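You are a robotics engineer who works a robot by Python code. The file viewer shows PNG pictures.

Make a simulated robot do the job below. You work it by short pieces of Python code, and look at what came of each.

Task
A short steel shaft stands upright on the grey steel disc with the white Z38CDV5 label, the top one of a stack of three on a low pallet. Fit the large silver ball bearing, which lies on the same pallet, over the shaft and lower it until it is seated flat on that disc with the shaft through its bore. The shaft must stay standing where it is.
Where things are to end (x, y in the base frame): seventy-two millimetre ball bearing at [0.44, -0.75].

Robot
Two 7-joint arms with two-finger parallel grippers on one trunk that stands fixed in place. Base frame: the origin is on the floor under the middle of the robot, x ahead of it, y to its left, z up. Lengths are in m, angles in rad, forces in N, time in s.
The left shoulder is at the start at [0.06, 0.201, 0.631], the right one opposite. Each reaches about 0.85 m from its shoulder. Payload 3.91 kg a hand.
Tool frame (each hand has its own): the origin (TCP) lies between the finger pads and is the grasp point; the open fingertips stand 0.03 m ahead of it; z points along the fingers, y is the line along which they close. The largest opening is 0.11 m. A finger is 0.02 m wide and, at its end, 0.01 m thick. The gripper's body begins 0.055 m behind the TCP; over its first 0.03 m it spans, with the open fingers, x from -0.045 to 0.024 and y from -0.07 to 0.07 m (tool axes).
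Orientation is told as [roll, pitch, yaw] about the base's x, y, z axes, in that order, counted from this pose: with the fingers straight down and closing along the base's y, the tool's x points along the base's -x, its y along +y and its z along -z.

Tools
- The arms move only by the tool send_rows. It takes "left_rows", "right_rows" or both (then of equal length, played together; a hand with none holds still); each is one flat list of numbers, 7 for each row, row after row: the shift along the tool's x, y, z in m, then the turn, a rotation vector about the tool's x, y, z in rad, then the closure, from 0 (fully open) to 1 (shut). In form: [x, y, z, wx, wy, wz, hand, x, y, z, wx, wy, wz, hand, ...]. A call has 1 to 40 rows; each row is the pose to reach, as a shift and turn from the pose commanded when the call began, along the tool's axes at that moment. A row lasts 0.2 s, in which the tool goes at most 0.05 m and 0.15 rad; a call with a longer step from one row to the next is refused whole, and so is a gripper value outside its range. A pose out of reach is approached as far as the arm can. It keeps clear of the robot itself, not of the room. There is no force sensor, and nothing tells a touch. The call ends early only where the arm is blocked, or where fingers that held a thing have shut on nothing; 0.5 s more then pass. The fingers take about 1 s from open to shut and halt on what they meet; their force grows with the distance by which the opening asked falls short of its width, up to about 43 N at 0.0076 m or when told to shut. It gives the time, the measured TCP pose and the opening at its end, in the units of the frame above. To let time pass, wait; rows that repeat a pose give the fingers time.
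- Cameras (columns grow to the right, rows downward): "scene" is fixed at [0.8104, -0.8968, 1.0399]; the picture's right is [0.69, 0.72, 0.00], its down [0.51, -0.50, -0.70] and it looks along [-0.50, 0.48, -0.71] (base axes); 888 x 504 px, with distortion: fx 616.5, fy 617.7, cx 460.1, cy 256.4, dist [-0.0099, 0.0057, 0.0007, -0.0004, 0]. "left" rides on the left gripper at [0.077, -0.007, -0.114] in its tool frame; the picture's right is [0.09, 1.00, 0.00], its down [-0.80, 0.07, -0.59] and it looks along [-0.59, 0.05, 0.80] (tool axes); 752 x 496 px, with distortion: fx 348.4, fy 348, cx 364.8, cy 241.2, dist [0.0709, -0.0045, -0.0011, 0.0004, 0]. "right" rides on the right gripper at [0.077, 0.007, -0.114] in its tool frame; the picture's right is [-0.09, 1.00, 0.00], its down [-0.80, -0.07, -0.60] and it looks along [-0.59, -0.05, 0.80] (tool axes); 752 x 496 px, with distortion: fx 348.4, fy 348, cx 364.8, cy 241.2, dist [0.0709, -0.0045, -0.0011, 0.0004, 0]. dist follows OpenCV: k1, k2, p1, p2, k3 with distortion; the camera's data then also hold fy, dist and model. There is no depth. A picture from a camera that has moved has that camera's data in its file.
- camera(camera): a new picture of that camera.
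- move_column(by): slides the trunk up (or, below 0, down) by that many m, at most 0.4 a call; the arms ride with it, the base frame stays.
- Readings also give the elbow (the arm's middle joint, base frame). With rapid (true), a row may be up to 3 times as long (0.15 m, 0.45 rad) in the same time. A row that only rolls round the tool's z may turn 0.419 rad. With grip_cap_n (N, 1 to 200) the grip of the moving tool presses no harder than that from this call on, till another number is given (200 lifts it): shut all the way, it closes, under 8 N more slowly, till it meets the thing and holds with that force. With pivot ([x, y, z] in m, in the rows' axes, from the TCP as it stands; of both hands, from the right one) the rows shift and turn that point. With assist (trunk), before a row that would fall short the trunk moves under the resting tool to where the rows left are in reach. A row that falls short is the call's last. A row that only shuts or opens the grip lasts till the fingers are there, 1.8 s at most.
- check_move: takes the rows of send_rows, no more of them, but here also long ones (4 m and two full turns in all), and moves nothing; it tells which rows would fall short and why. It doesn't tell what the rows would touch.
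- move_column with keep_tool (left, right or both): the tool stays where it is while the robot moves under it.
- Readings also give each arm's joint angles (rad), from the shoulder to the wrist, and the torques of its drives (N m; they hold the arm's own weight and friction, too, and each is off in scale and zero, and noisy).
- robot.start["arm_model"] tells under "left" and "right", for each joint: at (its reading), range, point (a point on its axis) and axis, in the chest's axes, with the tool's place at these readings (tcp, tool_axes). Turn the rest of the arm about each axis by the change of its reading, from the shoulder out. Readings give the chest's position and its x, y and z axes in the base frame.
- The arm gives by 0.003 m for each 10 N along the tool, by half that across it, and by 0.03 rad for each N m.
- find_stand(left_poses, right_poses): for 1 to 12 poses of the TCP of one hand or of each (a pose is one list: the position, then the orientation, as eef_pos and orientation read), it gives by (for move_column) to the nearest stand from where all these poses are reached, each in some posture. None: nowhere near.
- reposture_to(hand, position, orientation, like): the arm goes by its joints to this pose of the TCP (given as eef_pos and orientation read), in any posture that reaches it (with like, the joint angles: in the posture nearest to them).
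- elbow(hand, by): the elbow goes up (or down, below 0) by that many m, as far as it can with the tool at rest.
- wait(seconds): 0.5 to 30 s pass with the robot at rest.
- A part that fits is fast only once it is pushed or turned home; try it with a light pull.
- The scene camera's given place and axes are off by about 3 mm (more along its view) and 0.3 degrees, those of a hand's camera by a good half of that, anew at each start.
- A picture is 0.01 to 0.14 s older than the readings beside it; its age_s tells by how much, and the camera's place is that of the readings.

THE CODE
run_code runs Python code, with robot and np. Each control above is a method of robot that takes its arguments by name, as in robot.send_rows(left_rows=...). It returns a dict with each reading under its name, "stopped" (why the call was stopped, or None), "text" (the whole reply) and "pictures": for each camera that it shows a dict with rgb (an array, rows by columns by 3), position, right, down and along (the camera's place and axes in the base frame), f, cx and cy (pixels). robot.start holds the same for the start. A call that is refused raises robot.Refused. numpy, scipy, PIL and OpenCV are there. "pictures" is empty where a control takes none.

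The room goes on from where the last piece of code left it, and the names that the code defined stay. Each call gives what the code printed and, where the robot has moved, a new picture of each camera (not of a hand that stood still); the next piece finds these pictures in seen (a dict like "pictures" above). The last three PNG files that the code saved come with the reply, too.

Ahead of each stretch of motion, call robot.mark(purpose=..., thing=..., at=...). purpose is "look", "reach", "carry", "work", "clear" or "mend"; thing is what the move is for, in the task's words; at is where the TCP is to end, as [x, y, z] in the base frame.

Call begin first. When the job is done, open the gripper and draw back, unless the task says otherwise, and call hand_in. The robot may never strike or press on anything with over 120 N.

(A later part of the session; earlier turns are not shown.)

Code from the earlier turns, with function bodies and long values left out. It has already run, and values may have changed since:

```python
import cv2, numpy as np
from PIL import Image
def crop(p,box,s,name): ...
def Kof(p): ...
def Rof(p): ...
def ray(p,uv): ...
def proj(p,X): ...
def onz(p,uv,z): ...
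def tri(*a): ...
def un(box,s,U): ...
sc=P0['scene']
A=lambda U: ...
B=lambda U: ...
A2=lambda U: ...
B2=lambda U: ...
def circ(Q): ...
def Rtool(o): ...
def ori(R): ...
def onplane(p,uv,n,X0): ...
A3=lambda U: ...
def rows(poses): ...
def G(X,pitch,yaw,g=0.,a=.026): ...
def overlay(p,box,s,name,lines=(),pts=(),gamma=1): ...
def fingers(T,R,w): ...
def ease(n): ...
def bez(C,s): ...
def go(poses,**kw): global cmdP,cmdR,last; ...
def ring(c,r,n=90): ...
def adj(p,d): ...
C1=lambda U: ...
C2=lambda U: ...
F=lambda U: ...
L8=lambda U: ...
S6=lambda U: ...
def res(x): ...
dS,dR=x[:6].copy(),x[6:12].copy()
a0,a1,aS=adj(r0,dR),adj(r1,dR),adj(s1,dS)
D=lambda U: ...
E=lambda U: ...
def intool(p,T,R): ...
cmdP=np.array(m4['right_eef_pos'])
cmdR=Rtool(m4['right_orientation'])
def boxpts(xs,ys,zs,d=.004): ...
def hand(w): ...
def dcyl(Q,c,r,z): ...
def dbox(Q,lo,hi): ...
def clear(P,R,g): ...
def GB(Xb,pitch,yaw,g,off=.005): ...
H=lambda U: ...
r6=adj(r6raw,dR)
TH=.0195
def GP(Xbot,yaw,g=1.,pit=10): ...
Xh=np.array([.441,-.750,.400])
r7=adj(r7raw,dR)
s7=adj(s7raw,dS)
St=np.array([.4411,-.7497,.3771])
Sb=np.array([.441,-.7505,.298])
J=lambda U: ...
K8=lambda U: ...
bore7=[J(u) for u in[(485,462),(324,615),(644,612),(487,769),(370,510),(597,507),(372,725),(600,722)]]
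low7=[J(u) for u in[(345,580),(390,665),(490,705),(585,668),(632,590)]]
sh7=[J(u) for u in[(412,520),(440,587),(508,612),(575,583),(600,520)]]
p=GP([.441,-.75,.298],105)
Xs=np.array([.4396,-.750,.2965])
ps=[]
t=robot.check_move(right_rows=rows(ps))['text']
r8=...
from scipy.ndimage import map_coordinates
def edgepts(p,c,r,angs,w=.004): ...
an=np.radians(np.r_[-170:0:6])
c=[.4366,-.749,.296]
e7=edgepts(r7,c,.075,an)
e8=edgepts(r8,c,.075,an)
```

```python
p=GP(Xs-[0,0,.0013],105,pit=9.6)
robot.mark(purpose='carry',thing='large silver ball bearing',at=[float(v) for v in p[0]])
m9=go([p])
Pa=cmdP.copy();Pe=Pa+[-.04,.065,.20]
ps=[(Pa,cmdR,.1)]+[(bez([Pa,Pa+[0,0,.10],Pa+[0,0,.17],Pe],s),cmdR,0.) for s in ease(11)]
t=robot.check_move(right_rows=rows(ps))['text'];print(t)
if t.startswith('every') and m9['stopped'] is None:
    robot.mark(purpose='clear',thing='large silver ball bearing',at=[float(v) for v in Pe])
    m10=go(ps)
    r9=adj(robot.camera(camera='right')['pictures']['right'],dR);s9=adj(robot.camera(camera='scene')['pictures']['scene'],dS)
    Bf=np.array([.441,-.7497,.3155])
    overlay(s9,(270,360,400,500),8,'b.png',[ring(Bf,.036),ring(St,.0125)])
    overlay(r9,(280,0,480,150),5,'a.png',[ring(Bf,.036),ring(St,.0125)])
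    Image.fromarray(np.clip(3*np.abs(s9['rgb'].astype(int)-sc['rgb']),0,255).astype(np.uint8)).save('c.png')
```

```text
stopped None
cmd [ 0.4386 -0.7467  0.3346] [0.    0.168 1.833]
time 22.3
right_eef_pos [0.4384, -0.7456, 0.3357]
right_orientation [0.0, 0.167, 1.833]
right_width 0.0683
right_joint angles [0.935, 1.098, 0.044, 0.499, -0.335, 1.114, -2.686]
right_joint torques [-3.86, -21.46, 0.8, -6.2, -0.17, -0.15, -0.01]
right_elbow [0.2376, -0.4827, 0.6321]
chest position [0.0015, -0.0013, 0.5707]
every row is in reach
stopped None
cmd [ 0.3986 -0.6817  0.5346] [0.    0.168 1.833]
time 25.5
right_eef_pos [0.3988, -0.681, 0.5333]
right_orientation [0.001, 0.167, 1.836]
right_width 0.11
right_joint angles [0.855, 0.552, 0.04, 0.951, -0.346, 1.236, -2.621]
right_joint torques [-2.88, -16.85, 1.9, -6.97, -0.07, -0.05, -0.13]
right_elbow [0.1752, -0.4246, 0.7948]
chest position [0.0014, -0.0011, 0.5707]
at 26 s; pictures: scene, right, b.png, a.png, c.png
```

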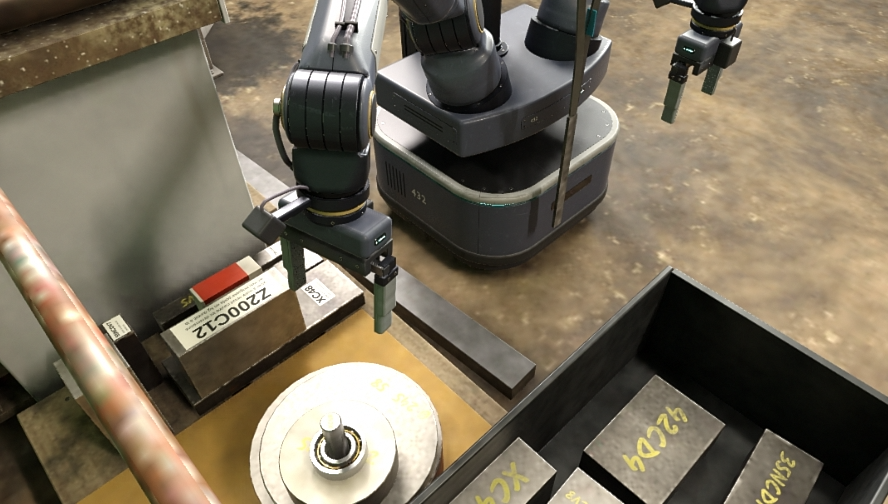

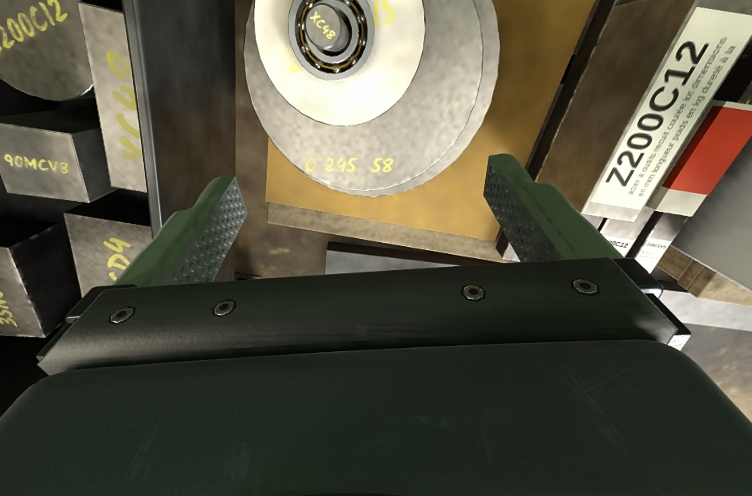

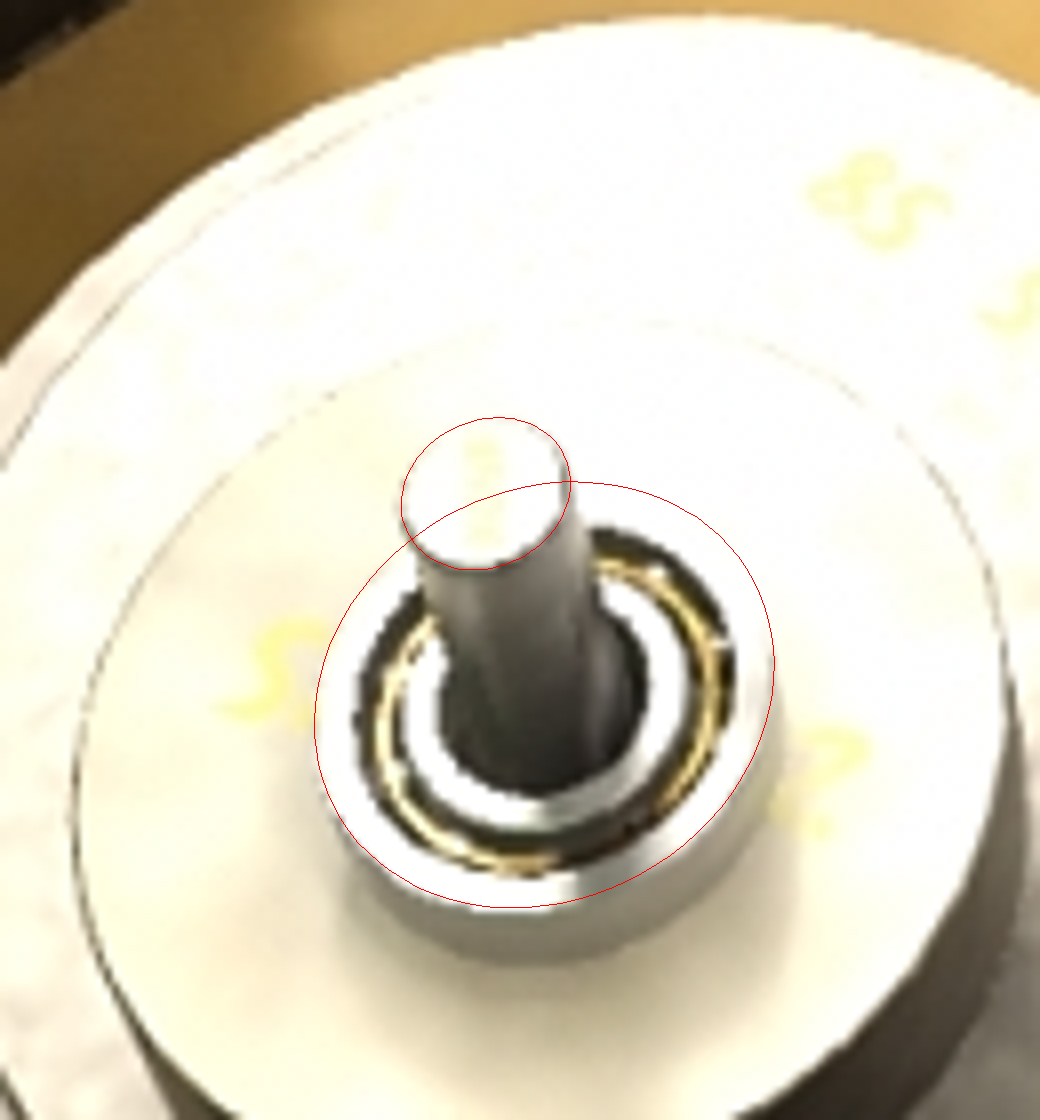

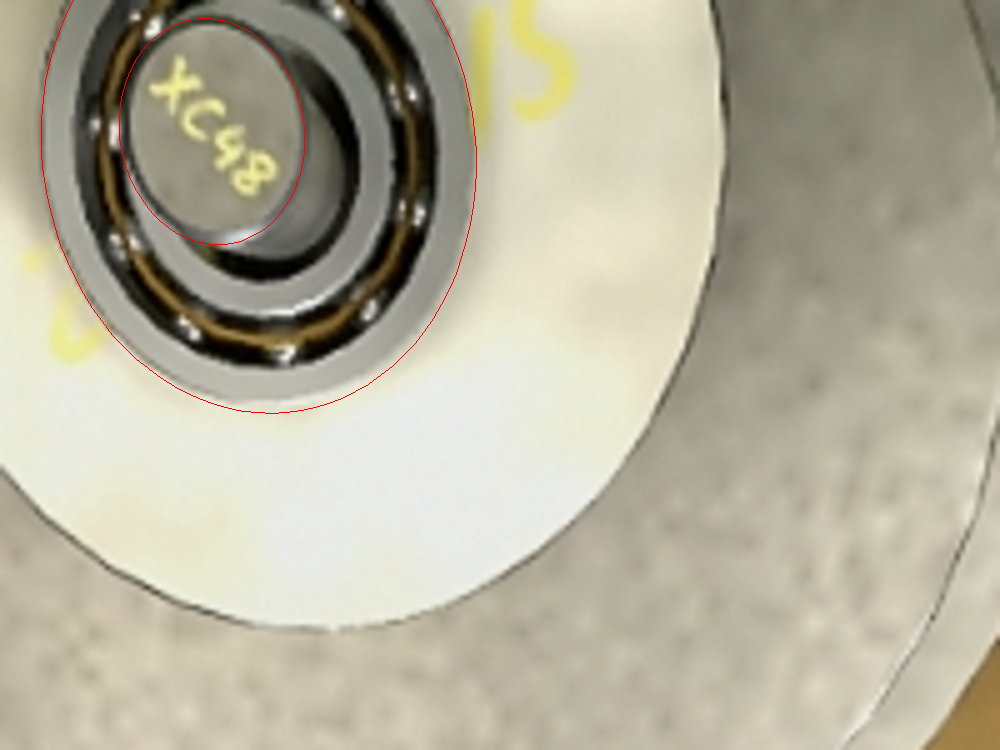

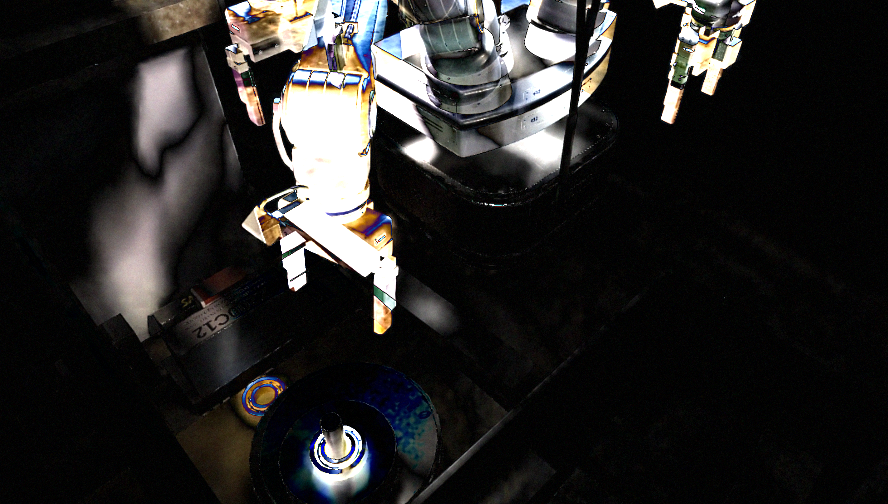

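Request:
hand_in()

```text
Handed in.
```

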